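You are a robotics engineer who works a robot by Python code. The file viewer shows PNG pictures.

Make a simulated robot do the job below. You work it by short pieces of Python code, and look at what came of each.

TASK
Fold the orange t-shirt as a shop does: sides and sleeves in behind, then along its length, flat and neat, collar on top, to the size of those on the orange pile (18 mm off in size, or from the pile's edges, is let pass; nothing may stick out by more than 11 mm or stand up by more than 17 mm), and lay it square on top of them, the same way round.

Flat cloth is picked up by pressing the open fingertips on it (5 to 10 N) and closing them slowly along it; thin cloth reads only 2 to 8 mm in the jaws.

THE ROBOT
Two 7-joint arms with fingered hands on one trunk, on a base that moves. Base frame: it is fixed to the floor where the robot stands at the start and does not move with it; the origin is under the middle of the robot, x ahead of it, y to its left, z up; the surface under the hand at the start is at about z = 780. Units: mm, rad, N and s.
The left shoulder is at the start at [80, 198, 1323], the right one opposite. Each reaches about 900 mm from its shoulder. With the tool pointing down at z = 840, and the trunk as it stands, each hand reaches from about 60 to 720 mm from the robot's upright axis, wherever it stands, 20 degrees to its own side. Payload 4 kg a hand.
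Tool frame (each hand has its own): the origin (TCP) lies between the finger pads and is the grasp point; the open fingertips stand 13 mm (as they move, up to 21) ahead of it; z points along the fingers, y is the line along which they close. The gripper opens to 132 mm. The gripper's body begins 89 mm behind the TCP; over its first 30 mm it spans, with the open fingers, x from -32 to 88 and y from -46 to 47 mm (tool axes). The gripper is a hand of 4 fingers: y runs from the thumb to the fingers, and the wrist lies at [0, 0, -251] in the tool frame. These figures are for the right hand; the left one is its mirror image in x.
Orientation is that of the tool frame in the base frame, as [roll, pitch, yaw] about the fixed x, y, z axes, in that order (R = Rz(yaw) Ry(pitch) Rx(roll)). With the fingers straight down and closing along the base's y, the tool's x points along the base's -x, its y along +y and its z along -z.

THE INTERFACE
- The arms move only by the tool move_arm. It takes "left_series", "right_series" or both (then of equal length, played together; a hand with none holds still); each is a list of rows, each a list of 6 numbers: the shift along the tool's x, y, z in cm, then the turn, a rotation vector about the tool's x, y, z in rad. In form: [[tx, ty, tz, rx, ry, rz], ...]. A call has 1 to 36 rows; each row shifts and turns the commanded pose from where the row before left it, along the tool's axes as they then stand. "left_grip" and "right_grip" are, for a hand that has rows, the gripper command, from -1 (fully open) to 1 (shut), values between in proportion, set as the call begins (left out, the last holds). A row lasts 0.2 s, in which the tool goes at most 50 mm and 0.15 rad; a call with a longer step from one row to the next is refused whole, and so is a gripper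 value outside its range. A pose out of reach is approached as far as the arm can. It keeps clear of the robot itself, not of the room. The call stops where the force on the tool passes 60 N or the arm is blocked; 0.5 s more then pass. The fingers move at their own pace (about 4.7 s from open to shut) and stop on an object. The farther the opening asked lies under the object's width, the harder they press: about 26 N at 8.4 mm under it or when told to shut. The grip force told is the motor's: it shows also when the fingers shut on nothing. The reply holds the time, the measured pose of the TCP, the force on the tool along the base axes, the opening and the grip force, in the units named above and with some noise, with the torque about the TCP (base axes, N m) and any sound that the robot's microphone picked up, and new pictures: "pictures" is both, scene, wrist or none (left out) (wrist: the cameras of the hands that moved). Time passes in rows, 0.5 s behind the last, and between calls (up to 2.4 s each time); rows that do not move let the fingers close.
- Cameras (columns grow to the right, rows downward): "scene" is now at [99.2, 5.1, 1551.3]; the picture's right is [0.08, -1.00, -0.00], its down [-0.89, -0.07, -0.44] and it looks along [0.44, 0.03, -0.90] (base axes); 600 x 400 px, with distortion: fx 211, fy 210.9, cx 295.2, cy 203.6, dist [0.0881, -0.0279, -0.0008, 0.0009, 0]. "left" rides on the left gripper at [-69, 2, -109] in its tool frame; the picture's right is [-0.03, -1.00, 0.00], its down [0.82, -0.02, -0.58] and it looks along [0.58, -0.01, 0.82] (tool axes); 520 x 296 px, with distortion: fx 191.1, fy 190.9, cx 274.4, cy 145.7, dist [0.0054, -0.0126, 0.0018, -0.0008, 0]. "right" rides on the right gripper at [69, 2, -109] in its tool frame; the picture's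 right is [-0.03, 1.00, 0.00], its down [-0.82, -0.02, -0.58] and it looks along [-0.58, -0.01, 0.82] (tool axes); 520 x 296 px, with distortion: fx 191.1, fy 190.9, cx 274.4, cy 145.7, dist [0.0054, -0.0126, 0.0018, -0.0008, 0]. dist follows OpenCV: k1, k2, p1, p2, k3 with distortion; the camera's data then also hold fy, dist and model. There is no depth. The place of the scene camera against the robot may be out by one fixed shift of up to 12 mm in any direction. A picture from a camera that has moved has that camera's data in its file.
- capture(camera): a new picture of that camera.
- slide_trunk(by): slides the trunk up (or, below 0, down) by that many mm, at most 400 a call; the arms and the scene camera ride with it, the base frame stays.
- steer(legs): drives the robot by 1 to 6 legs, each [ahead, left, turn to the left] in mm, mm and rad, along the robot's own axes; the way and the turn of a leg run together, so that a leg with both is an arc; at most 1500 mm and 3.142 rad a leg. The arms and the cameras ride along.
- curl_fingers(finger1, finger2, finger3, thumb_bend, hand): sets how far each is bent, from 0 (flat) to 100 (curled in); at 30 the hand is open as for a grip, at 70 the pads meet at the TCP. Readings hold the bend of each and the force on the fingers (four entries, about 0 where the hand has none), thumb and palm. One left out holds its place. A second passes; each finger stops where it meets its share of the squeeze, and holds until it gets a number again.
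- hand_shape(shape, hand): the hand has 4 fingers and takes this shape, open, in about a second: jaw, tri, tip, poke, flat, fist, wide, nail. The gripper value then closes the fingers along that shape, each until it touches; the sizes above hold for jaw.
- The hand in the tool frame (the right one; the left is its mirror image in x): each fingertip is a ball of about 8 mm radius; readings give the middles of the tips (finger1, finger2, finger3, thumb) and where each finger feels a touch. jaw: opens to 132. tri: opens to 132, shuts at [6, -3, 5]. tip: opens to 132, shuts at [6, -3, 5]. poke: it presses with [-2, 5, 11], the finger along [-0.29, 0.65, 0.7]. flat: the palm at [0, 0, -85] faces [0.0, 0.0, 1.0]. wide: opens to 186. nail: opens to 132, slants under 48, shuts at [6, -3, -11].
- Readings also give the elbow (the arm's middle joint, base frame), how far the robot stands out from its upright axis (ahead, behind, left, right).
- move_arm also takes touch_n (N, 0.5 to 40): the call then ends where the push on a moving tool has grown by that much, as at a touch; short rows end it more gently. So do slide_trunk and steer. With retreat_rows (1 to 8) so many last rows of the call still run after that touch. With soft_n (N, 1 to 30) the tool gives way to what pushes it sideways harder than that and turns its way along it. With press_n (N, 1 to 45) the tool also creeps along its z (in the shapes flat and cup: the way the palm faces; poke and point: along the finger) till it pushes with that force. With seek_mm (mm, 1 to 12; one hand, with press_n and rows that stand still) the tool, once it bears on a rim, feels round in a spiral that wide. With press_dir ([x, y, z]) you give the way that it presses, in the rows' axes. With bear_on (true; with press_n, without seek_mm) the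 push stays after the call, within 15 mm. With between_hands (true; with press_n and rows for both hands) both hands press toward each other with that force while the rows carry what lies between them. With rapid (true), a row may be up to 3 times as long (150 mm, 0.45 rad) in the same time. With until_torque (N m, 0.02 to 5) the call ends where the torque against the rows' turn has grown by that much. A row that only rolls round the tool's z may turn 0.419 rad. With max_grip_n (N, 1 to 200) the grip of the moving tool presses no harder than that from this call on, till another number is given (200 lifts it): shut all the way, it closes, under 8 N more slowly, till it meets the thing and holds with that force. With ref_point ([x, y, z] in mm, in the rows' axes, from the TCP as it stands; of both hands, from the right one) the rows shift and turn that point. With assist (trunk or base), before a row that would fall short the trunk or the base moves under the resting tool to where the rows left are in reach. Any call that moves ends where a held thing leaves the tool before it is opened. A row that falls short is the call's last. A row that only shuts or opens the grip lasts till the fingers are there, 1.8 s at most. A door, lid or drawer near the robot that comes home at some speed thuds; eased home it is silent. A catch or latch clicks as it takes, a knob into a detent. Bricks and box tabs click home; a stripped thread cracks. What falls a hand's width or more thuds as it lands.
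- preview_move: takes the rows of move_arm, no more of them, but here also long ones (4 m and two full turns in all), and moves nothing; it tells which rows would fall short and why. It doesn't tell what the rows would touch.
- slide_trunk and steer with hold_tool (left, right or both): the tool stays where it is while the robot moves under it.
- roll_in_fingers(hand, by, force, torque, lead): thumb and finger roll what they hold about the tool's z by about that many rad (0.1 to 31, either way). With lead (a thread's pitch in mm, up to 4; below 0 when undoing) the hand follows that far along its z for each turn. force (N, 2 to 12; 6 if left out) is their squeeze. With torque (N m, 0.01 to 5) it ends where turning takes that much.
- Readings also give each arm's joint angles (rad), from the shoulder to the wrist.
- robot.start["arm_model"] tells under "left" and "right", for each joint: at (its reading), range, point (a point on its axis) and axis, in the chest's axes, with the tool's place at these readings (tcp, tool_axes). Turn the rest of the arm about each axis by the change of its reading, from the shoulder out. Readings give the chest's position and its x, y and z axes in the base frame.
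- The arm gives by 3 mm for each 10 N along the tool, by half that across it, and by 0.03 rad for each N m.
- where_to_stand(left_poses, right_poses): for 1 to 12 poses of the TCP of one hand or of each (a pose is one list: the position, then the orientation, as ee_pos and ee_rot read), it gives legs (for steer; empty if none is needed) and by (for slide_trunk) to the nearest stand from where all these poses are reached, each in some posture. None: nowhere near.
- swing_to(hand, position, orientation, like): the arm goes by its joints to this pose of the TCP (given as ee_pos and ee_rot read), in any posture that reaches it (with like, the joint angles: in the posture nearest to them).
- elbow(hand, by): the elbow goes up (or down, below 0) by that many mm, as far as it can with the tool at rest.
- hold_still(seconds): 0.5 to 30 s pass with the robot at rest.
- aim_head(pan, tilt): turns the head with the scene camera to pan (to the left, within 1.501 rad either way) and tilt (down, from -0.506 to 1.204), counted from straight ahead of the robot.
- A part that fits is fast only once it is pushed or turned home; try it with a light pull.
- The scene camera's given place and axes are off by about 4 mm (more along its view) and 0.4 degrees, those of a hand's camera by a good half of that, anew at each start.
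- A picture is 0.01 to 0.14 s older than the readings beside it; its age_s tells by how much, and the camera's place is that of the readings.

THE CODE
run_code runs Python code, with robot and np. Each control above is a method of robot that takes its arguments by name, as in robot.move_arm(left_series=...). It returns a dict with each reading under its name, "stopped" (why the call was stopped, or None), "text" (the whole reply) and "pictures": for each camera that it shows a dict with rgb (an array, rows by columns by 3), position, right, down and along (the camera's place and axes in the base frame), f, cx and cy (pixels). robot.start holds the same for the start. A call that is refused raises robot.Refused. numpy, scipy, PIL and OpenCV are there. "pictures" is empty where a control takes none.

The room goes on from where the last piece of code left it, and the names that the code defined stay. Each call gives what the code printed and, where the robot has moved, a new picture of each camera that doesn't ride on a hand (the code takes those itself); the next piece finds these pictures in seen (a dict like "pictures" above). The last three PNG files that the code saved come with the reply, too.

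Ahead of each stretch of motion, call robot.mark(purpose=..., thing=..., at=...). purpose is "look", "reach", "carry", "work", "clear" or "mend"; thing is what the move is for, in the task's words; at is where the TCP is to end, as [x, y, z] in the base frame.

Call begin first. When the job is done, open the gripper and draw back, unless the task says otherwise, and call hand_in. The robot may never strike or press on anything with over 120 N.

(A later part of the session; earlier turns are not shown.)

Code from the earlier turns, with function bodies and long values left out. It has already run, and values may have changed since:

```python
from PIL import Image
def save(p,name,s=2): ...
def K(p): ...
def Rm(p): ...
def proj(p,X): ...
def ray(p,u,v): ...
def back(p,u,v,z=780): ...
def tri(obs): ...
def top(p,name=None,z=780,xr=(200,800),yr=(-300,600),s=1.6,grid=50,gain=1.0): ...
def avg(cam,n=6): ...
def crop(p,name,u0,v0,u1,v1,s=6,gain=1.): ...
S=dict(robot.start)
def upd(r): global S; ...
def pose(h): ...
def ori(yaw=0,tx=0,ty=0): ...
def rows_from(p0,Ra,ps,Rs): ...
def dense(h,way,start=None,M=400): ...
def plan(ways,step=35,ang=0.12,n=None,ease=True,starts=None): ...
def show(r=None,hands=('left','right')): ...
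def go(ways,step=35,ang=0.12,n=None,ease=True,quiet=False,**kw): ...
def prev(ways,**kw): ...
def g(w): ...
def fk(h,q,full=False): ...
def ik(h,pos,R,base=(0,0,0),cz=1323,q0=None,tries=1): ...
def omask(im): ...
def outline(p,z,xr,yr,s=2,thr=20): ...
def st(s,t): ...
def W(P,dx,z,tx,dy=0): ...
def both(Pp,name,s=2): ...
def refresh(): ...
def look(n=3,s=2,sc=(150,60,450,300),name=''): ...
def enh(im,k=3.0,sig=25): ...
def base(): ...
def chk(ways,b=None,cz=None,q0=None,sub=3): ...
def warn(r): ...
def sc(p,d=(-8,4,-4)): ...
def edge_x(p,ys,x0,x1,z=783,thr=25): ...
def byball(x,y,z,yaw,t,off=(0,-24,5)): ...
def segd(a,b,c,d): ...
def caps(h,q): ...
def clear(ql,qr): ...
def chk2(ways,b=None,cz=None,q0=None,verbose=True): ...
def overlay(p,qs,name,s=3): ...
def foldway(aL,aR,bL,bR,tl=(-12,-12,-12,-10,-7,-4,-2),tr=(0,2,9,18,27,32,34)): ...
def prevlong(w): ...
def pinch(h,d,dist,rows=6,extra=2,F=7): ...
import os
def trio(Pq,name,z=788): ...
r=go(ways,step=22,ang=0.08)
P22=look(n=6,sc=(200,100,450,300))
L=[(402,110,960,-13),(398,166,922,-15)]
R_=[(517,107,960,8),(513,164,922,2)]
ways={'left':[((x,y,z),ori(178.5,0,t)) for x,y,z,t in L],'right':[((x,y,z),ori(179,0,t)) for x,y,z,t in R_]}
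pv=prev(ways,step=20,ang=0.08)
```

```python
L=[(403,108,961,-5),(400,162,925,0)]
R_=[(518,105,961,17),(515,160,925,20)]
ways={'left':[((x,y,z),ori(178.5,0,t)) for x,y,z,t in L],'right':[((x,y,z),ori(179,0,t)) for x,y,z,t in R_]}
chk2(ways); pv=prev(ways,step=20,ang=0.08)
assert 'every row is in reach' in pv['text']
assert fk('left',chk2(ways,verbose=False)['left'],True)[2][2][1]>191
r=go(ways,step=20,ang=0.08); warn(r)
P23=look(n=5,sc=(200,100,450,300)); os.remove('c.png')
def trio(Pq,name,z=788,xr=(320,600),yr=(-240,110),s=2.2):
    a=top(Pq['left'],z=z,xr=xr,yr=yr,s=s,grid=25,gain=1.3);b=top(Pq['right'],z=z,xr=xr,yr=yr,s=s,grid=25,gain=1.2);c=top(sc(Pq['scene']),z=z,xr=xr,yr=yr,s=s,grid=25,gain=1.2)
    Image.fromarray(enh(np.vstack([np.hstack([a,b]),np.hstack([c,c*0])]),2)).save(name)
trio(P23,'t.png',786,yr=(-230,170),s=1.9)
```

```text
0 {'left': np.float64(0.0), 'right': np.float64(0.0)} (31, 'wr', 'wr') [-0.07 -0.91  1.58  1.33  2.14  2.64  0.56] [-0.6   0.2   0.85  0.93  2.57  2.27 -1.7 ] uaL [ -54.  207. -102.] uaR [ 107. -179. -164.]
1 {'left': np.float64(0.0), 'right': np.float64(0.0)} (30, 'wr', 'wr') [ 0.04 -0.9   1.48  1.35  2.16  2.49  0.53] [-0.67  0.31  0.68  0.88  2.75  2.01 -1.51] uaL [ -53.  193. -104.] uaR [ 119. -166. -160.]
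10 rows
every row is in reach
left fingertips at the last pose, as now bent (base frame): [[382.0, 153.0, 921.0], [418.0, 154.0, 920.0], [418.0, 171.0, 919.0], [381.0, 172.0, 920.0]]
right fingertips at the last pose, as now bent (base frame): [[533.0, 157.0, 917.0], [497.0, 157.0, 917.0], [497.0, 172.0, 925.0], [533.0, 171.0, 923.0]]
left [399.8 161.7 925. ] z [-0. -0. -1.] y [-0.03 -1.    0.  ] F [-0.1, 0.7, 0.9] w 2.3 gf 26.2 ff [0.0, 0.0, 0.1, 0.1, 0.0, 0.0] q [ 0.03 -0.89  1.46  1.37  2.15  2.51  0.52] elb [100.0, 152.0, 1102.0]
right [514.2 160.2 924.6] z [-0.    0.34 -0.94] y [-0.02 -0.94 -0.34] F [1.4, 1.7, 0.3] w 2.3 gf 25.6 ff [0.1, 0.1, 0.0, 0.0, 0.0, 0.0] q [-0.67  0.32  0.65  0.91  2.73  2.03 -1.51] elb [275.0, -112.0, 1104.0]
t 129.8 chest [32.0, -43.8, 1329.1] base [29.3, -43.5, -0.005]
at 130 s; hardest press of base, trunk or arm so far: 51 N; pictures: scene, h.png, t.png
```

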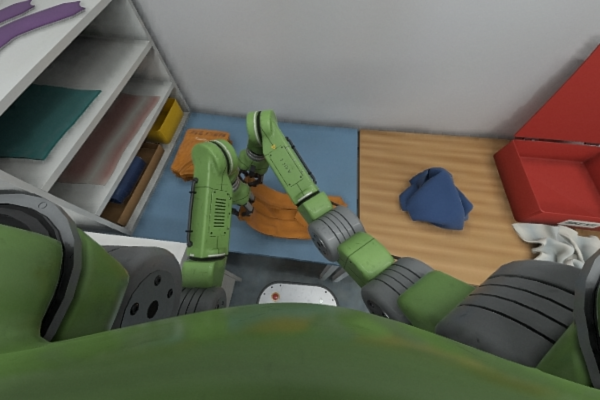

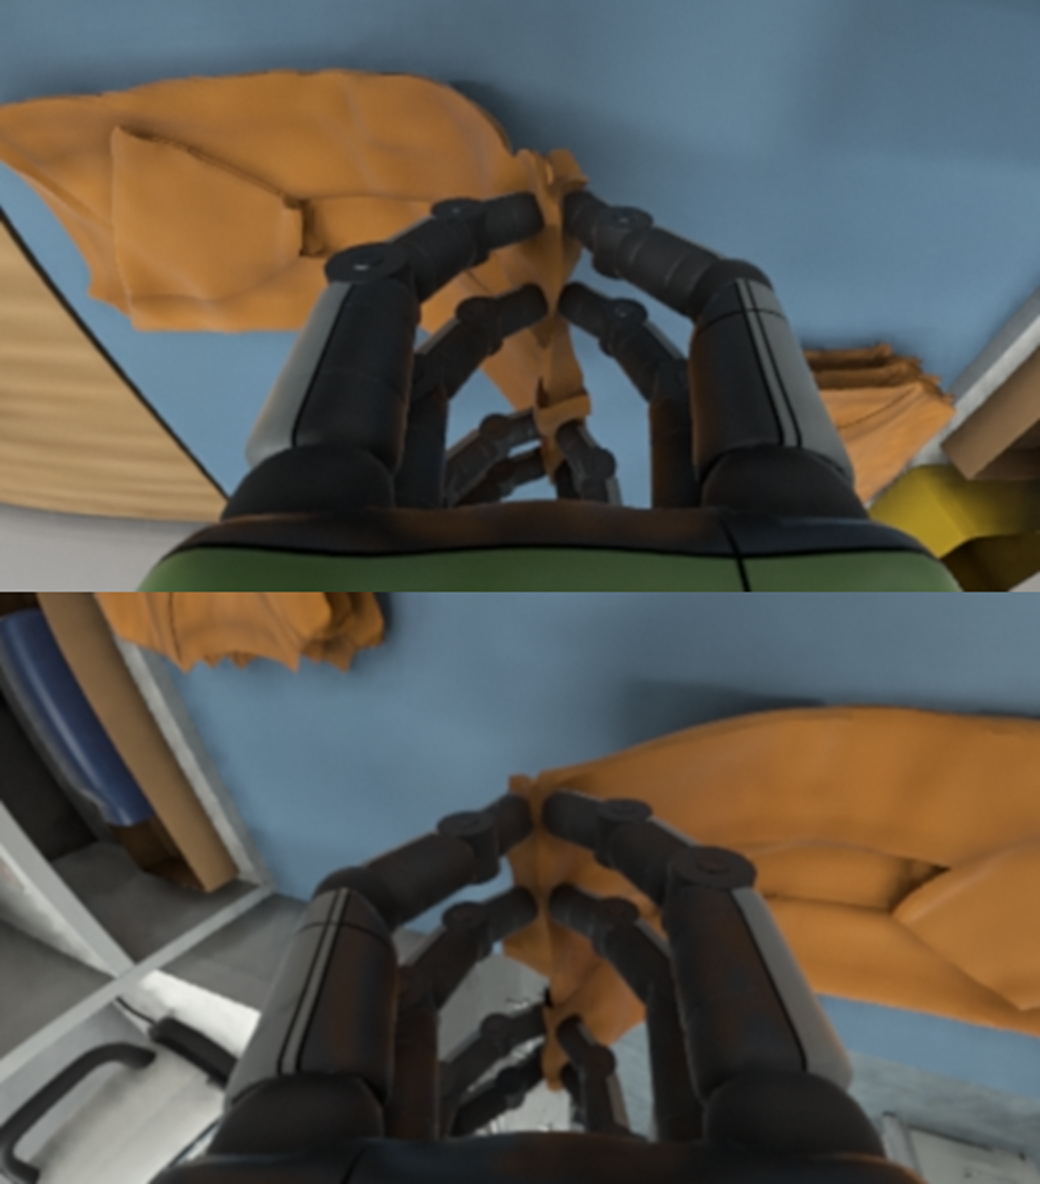

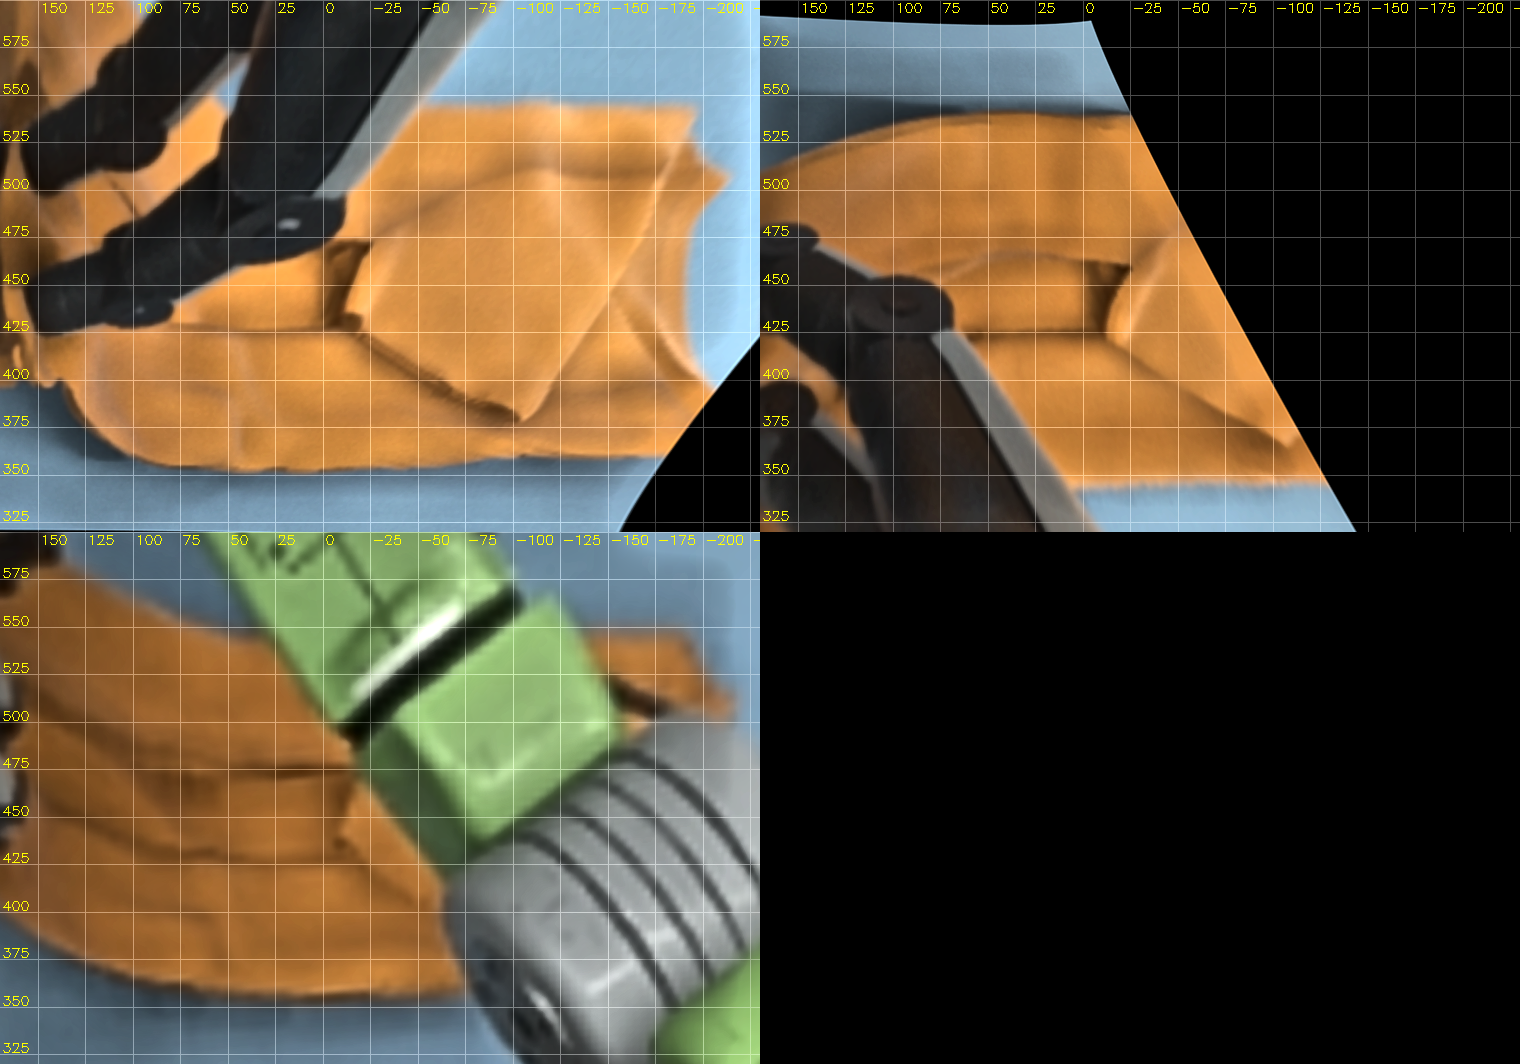

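```python
robot.mark(purpose='work',thing='fold the orange t-shirt along its length, hem to collar',at=[394,-140,826])
L=[(396,110,964,-5),(392,40,982,-8),(392,-55,957,-8),(393,-112,903,-6)]
R_=[(511,111,964,17),(507,42,982,18),(507,-54,957,22),(508,-112,903,26)]
ways={'left':[((x,y,z),ori(180,0,t)) for x,y,z,t in L],'right':[((x,y,z),ori(180,0,t)) for x,y,z,t in R_]}
chk2(ways); pv=prev(ways,step=20,ang=0.08)
assert 'every row is in reach' in pv['text']
r=go(ways,step=20,ang=0.08); warn(r)
P24=look(n=5,sc=(200,100,450,300)); os.remove('c.png'); trio(P24,'t.png',788)
```

```text
0 {'left': np.float64(0.0), 'right': np.float64(0.0)} (30, 'wr', 'wr') [-0.07 -0.95  1.58  1.37  2.12  2.67  0.57] [-0.61  0.19  0.86  0.94  2.56  2.28 -1.71] uaL [-57. 207. -98.] uaR [ 105. -179. -165.]
1 {'left': np.float64(0.0), 'right': np.float64(0.0)} (32, 'wr', 'wr') [-0.27 -0.88  1.58  1.37  2.1   2.74  0.73] [-0.48 -0.01  1.06  1.01  2.5   2.44 -1.91] uaL [ -46.  232. -107.] uaR [  77. -199. -168.]
2 {'left': np.float64(0.0), 'right': np.float64(0.0)} (36, 'wr', 'wr') [-0.55 -0.6   1.33  1.34  2.15  2.67  1.07] [-0.24 -0.21  1.11  1.13  2.59  2.46 -2.13] uaL [  -1.  247. -139.] uaR [  44. -206. -164.]
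3 {'left': np.float64(0.0), 'right': np.float64(0.0)} (37, 'wr', 'fb') [-0.7  -0.37  1.06  1.28  2.28  2.45  1.36] [-0.05 -0.26  1.    1.14  2.76  2.32 -2.24] uaL [  33.  237. -156.] uaR [  36. -200. -162.]
21 rows
every row is in reach
left fingertips at the last pose, as now bent (base frame): [[376.0, -120.0, 900.0], [412.0, -119.0, 898.0], [412.0, -102.0, 896.0], [375.0, -103.0, 897.0]]
right fingertips at the last pose, as now bent (base frame): [[526.0, -114.0, 895.0], [490.0, -115.0, 894.0], [490.0, -101.0, 903.0], [526.0, -100.0, 903.0]]
left [ 394.  -111.6  903.1] z [ 0.   -0.11 -0.99] y [ 0.   -0.99  0.11] F [0.0, 0.0, -1.2] w 2.3 gf 26.2 ff [0.1, 0.0, 0.0, 0.0, 0.0, 0.0] q [-0.7  -0.39  1.1   1.26  2.3   2.42  1.37] elb [165.0, 106.0, 1070.0]
right [ 508.7 -112.5  902.3] z [-0.    0.44 -0.9 ] y [-0.   -0.9  -0.44] F [-0.6, 1.2, -2.2] w 2.3 gf 25.7 ff [0.1, 0.1, 0.1, 0.0, 0.0, 0.0] q [-0.05 -0.24  0.96  1.18  2.76  2.33 -2.24] elb [207.0, -238.0, 1065.0]
t 135.5 chest [32.0, -45.6, 1329.9] base [29.3, -43.5, -0.005]
at 136 s; hardest press of base, trunk or arm so far: 51 N; pictures: scene, h.png, t.png
```

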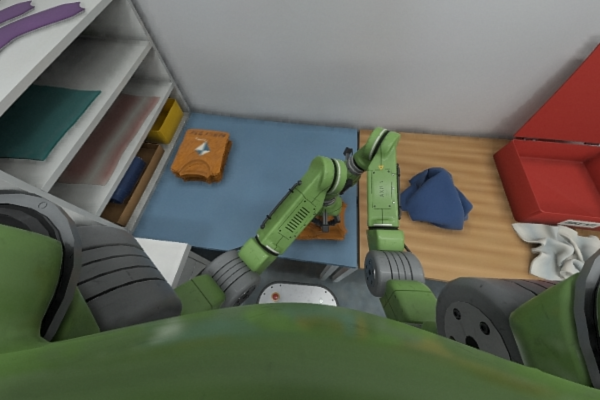

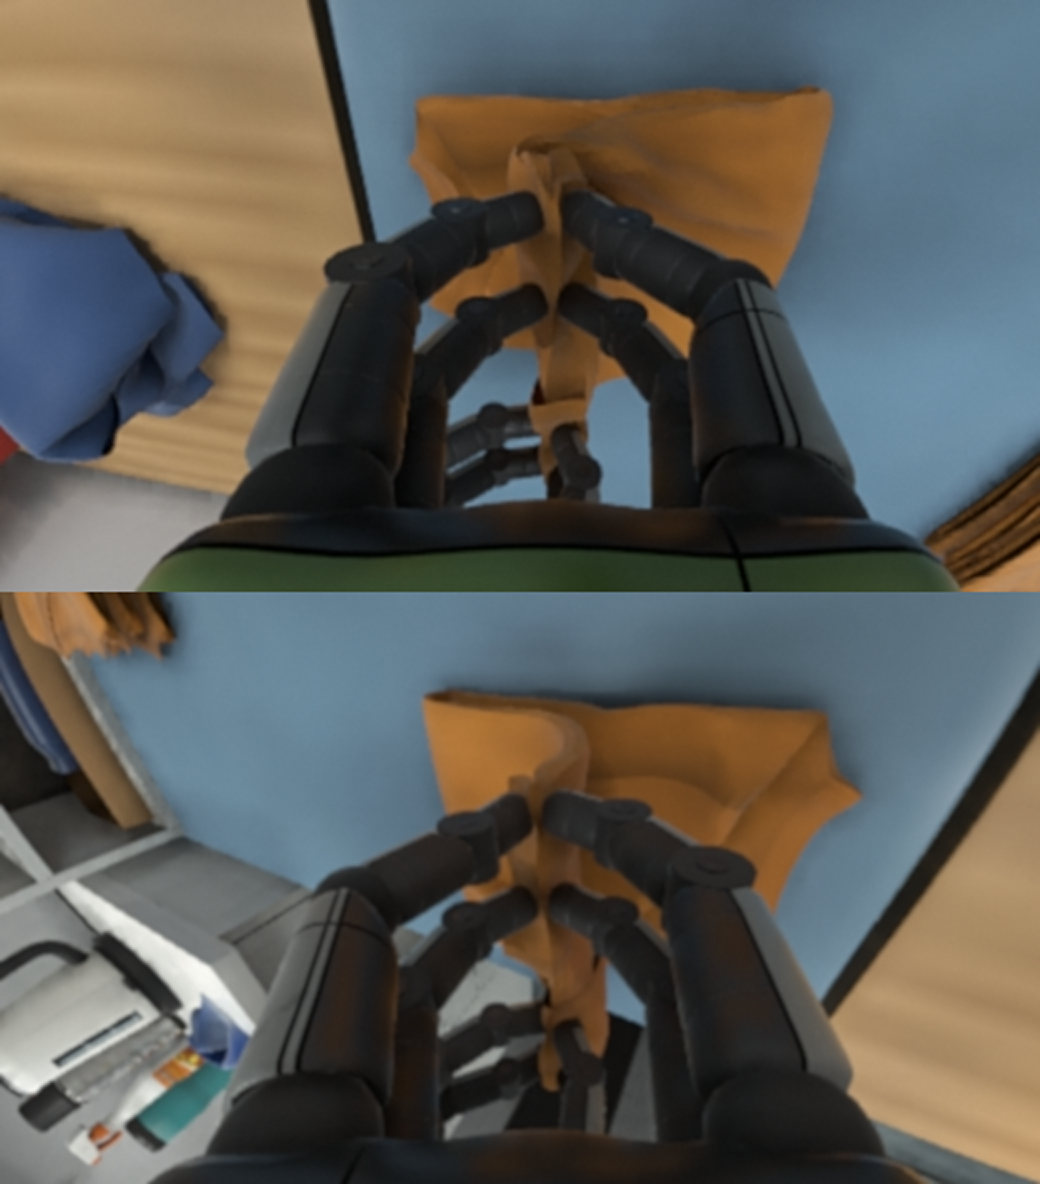

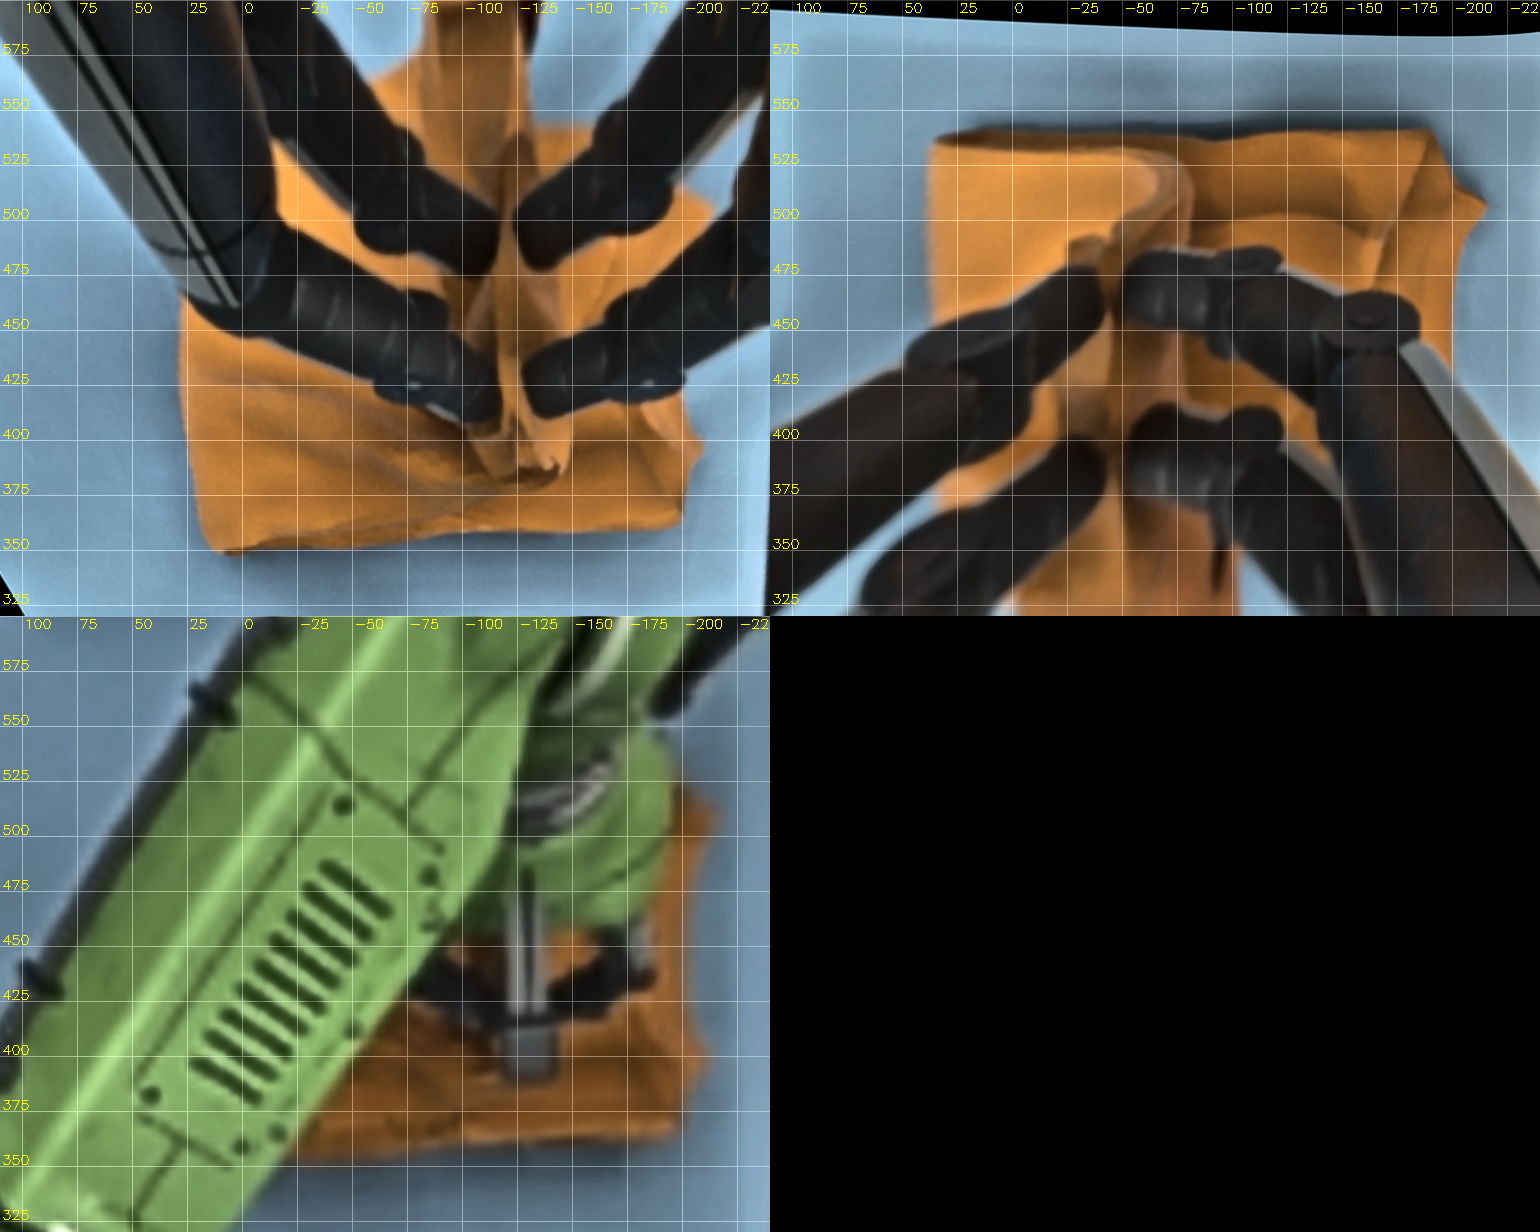

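```python
ways={'left':[((394,-135,860),ori(180,0,-5)),((394,-147,826),ori(180,0,-3))],'right':[((509,-136,860),ori(180,0,27)),((509,-148,826),ori(180,0,28))]}
chk2(ways); pv=prev(ways,step=15,ang=0.08)
assert 'every row is in reach' in pv['text']
r=go(ways,step=15,ang=0.08); warn(r)
robot.mark(purpose='clear',thing='orange t-shirt, hem',at=[394,-172,832])
ways={'left':[((394,-172,832),ori(180,0,-3))],'right':[((509,-172,838),ori(180,0,28))]}
chk2(ways)
r=go(ways,n=7,ease=False,left_grip=g(36),right_grip=g(36)); warn(r)
P25=look(n=5,sc=(200,100,450,300)); os.remove('c.png'); trio(P25,'t.png',795)
```

```text
0 {'left': np.float64(0.0), 'right': np.float64(0.0)} (32, 'wr', 'fb') [-0.75 -0.28  0.94  1.2   2.39  2.26  1.53] [ 0.01 -0.21  0.83  1.17  2.83  2.22 -2.27] uaL [  45.  230. -161.] uaR [  45. -197. -164.]
1 {'left': np.float64(0.0), 'right': np.float64(0.0)} (24, 'wr', 'fb') [-0.79 -0.2   0.84  1.14  2.43  2.15  1.62] [ 0.05  0.04  0.29  1.47  2.83  2.25 -2.32] uaL [  55.  221. -164.] uaR [  85. -198. -168.]
9 rows
every row is in reach
left fingertips at the last pose, as now bent (base frame): [[376.0, -155.0, 822.0], [412.0, -154.0, 821.0], [412.0, -137.0, 819.0], [375.0, -137.0, 820.0]]
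right fingertips at the last pose, as now bent (base frame): [[527.0, -150.0, 819.0], [491.0, -150.0, 818.0], [491.0, -136.0, 828.0], [527.0, -136.0, 827.0]]
left [ 393.8 -147.1  825.7] z [-0.   -0.05 -1.  ] y [ 0.   -1.    0.05] F [1.4, 0.5, 0.7] w 2.3 gf 26.2 ff [0.1, 0.1, 0.1, 0.0, 0.0, 0.0] q [-0.79 -0.22  0.88  1.12  2.43  2.15  1.62] elb [177.0, 85.0, 1052.0]
right [ 509.1 -148.5  826.6] z [ 0.    0.47 -0.88] y [ 0.   -0.88 -0.47] F [0.5, 0.3, 0.4] w 2.3 gf 26.1 ff [0.1, 0.1, 0.1, 0.0, 0.0, 0.0] q [ 0.05 -0.15  0.69  1.2   2.88  2.17 -2.3 ] elb [201.0, -248.0, 1035.0]
t 137.7 chest [32.2, -46.1, 1326.5] base [29.3, -43.5, -0.005]
0 {'left': np.float64(0.0), 'right': np.float64(0.0)} (16, 'wr', 'fb') [-0.83 -0.14  0.85  1.06  2.43  2.16  1.66] [ 0.11 -0.15  0.7   1.2   2.83  2.25 -2.39] uaL [  63.  215. -166.] uaR [  55. -195. -166.]
left [ 393.8 -172.3  832.2] z [-0.   -0.05 -1.  ] y [-0.   -1.    0.05] F [0.0, 0.1, -0.5] w 35.7 gf 0.0 ff [0.1, 0.0, 0.0, 0.0, 0.1, 0.1] q [-0.83 -0.16  0.9   1.04  2.42  2.16  1.65] elb [187.0, 68.0, 1057.0]
right [ 508.5 -171.5  837.6] z [ 0.    0.46 -0.89] y [ 0.   -0.89 -0.46] F [-0.3, 1.8, -0.2] w 35.7 gf 0.0 ff [0.1, 0.0, 0.0, 0.0, 0.1, 0.1] q [ 0.11 -0.14  0.69  1.24  2.81  2.28 -2.4 ] elb [202.0, -253.0, 1032.0]
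t 139.7 chest [32.2, -46.3, 1322.5] base [29.3, -43.5, -0.005]
at 142 s; hardest press of base, trunk or arm so far: 51 N; pictures: scene, h.png, t.png
```

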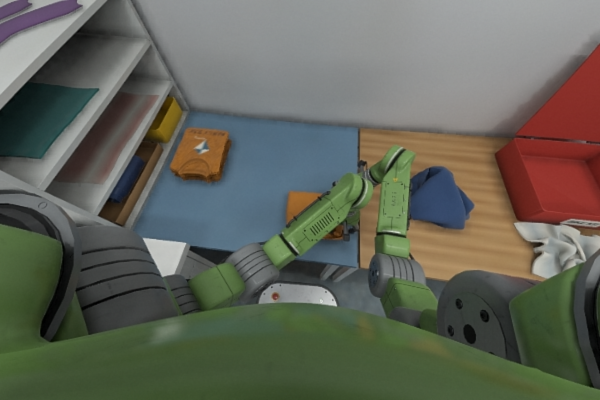

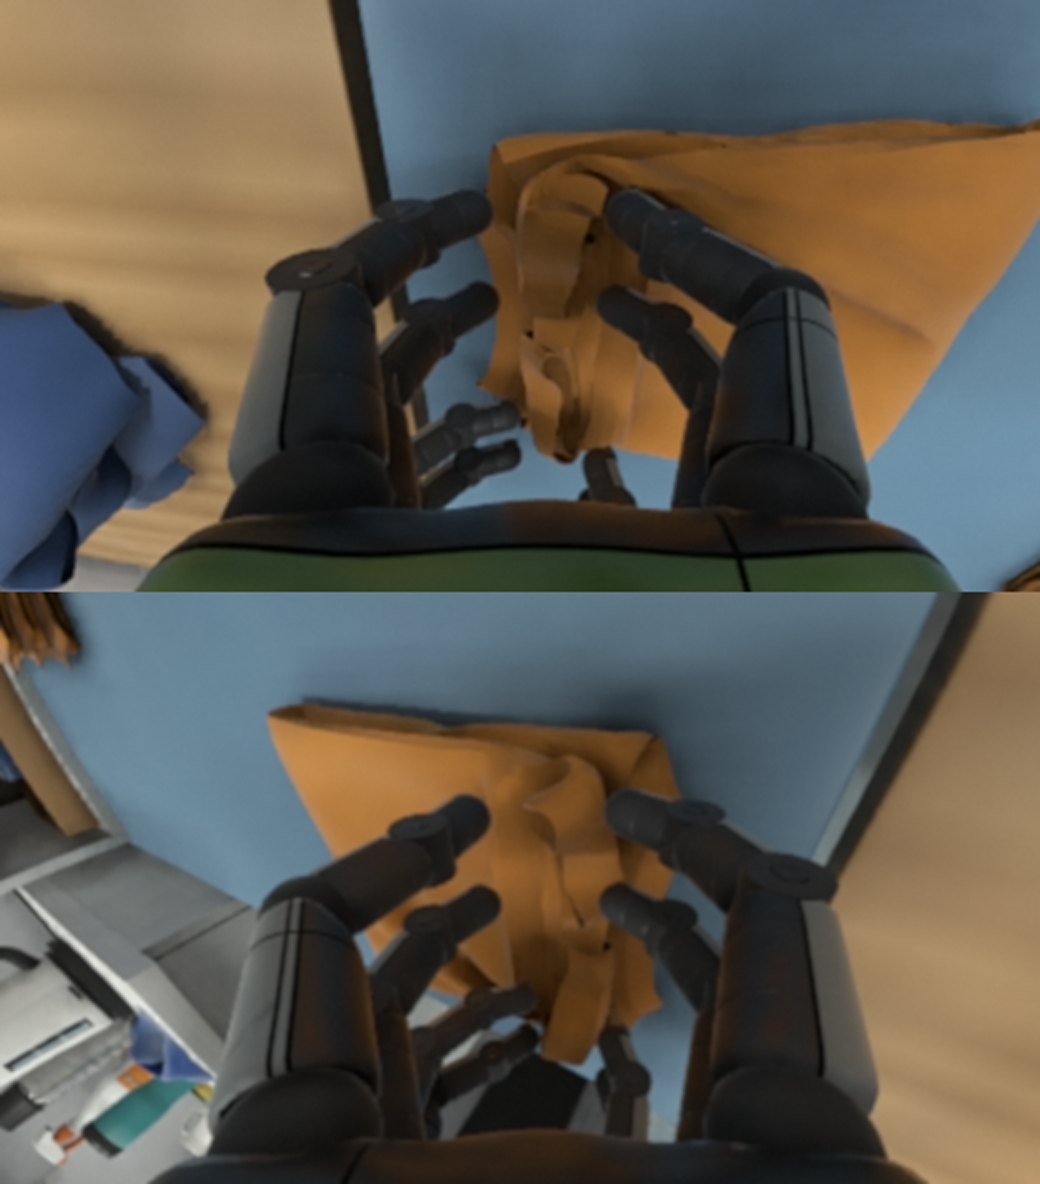

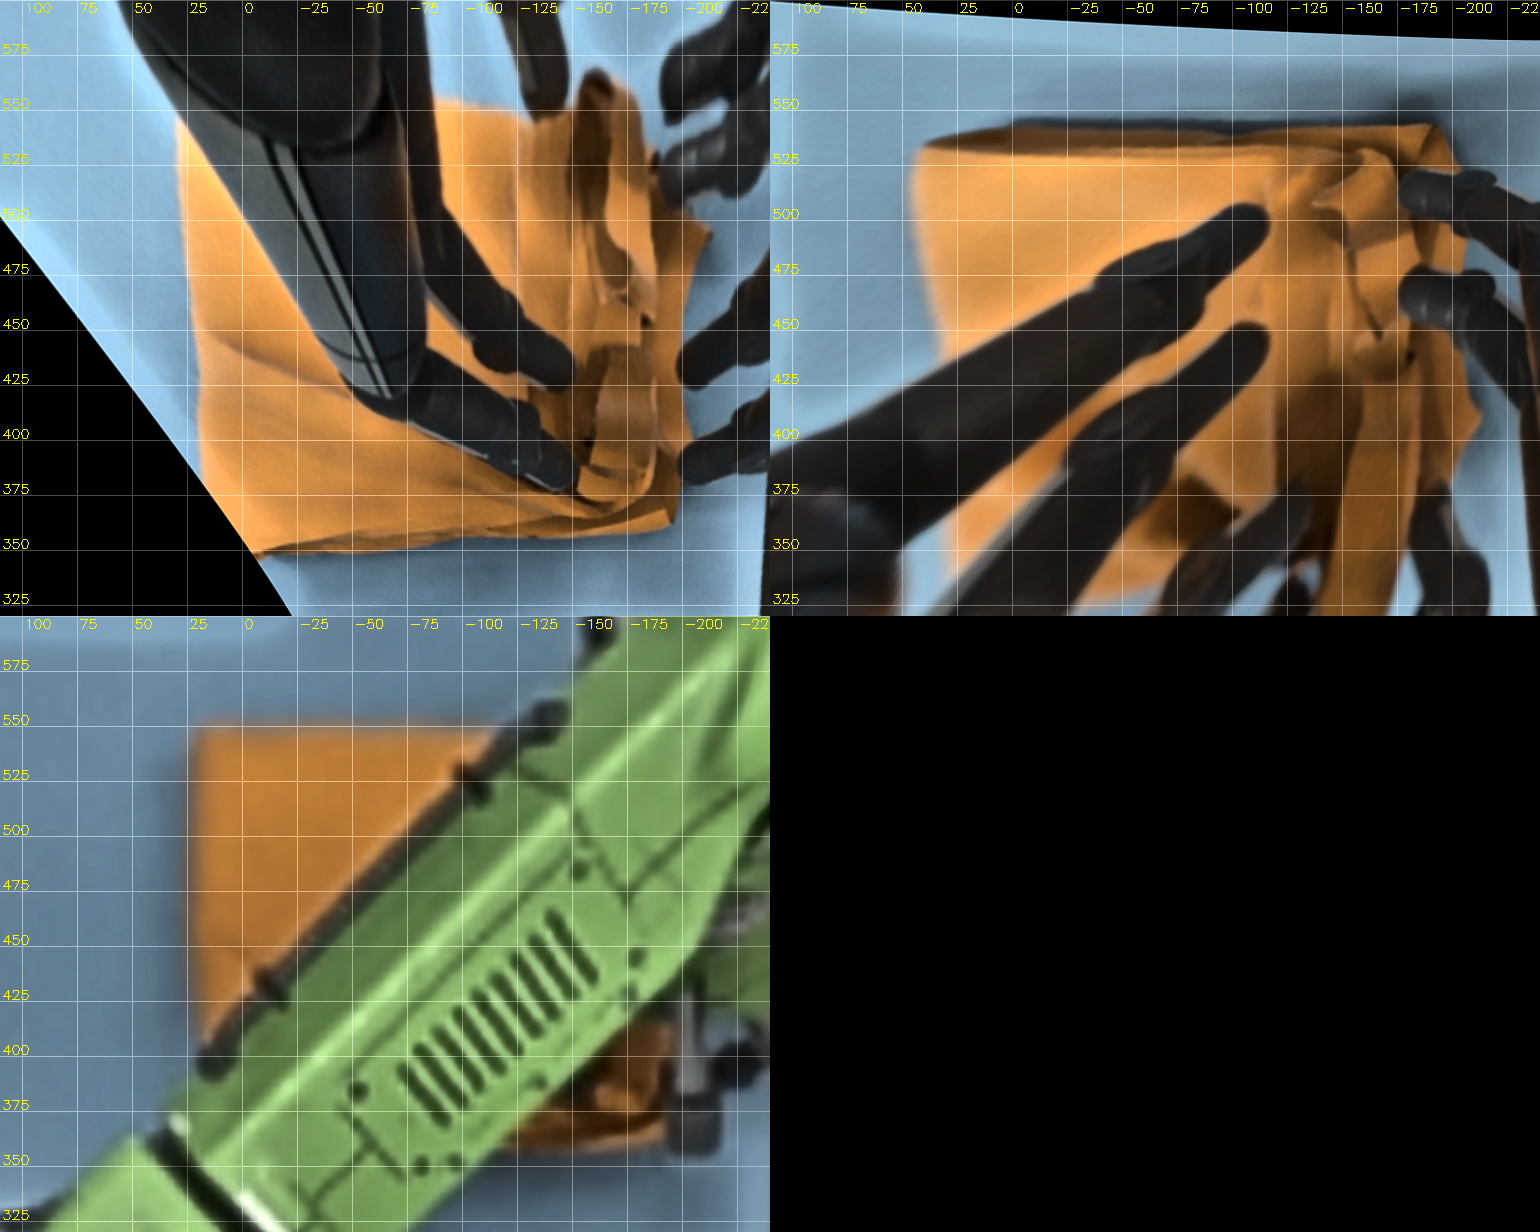

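```python
P25={c:avg(c,12) for c in ['scene','left','right']}
crop(P25['left'],'a.png',225,55,345,245,6,1.6);crop(P25['right'],'b.png',220,55,350,250,6,1.5)
for h in ('left','right'):
    p,R=pose(h); print(h,[(p+R.apply(t)).round() for t in S[h+'_fingertips']])
```

```text
left [array([ 375., -198.,  828.]), array([ 411., -198.,  828.]), array([ 412., -147.,  826.]), array([ 375., -146.,  826.])]
right [array([ 527., -192.,  821.]), array([ 491., -192.,  821.]), array([ 490., -146.,  845.]), array([ 527., -146.,  845.])]
at 142 s; hardest press of base, trunk or arm so far: 51 N; pictures: a.png, b.png
```

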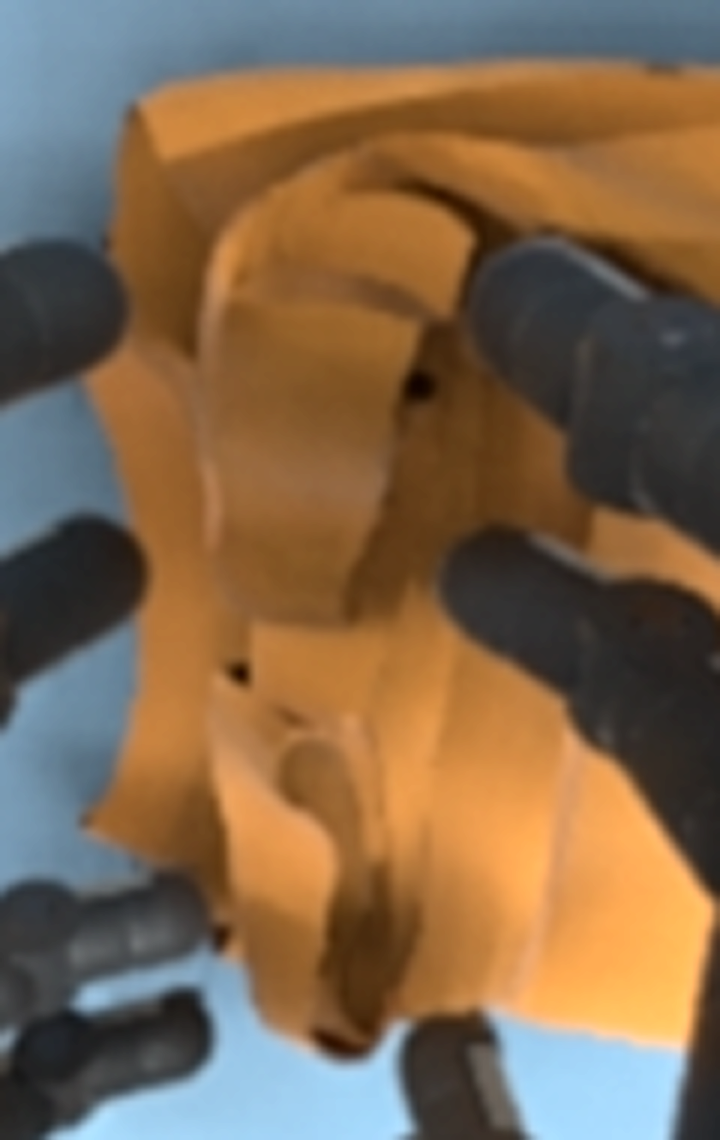

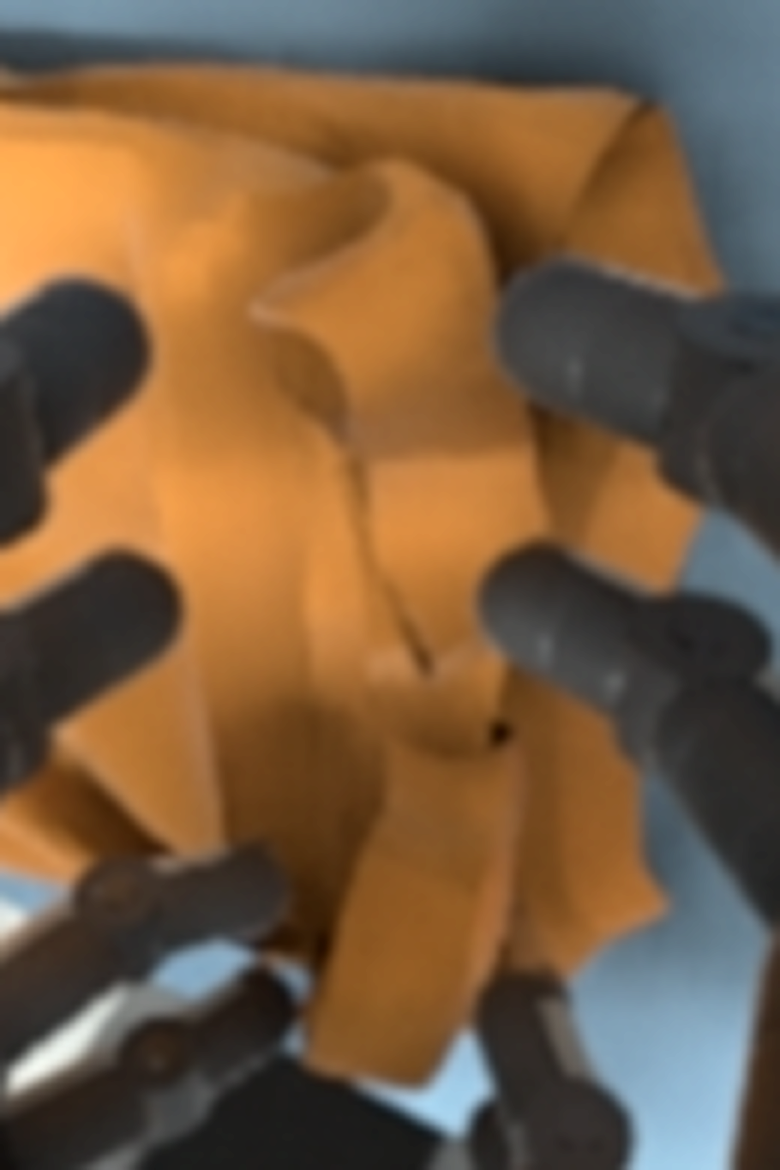

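```python
def byb(x,y,z,ty,w=36):
    R=ori(180,0,ty); return (np.array([x,y,z])-R.apply([0,-(w/2+8),5]),R)
print(byb(394,-146,826,-3)[0])
robot.mark(purpose='work',thing='stroke the hem of the orange t-shirt flat',at=[394,-214,824])
ways={'left':[byb(396,-144,822,-14),byb(396,-165,820,-17),byb(396,-190,818,-19)],'right':[byb(506,-138,826,18),byb(506,-160,820,18),byb(506,-188,818,18)]}
chk2(ways); pv=prev(ways,step=8,ang=0.07)
assert 'every row is in reach' in pv['text']
```

```text
[ 394.         -171.70268812  832.35388254]
0 {'left': np.float64(0.0), 'right': np.float64(0.0)} (24, 'wr', 'fb') [-0.73 -0.27  0.87  1.21  2.66  2.    1.67] [-0.01 -0.16  0.69  1.25  2.67  2.22 -2.29] uaL [  45.  228. -161.] uaR [  53. -198. -166.]
1 {'left': np.float64(0.0), 'right': np.float64(0.0)} (27, 'wr', 'fb') [-0.75 -0.24  0.83  1.21  2.73  1.94  1.72] [ 0.04 -0.16  0.69  1.24  2.67  2.22 -2.35] uaL [  50.  225. -163.] uaR [  53. -196. -166.]
2 {'left': np.float64(0.0), 'right': np.float64(0.0)} (28, 'wr', 'fb') [-0.78 -0.19  0.79  1.18  2.78  1.87  1.78] [ 0.11 -0.15  0.7   1.21  2.66  2.24 -2.43] uaL [  57.  219. -165.] uaR [  54. -195. -166.]
13 rows
every row is in reach
left fingertips at the last pose, as now bent (base frame): [[378.0, -239.0, 834.0], [414.0, -239.0, 835.0], [414.0, -190.0, 818.0], [377.0, -190.0, 818.0]]
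right fingertips at the last pose, as now bent (base frame): [[524.0, -237.0, 802.0], [488.0, -237.0, 802.0], [488.0, -188.0, 818.0], [524.0, -188.0, 818.0]]
at 142 s; hardest press of base, trunk or arm so far: 51 N; pictures: scene
```

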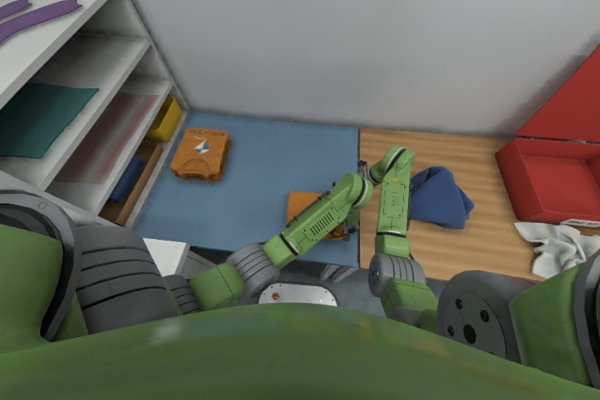

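```python
ways['right'][0]=byb(506,-147,826,18); ways['right'][1]=byb(506,-163,820,18)
r=go(ways,step=8,ang=0.07); warn(r)
P26=look(n=5,sc=(200,100,450,300)); os.remove('c.png'); trio(P26,'t.png',795,yr=(-270,80))
```

```text
left [ 396.4 -212.9  830.2] z [ 0.   -0.32 -0.95] y [ 0.   -0.95  0.32] F [0.6, 1.3, 0.6] w 35.7 gf 0.0 ff [0.0, 0.1, 0.0, 0.0, 0.0, 0.0] q [-0.78 -0.18  0.78  1.19  2.77  1.88  1.78] elb [178.0, 85.0, 1039.0]
right [ 506.1 -213.9  814.3] z [ 0.    0.31 -0.95] y [ 0.   -0.95 -0.31] F [0.4, 3.0, -1.0] w 35.7 gf 0.1 ff [0.1, 0.0, 0.1, 0.1, 0.1, 0.1] q [ 0.12 -0.16  0.7   1.22  2.66  2.24 -2.43] elb [200.0, -254.0, 1032.0]
t 144.9 chest [32.1, -46.2, 1322.5] base [29.3, -43.5, -0.005]
at 145 s; hardest press of base, trunk or arm so far: 51 N; pictures: scene, h.png, t.png
```

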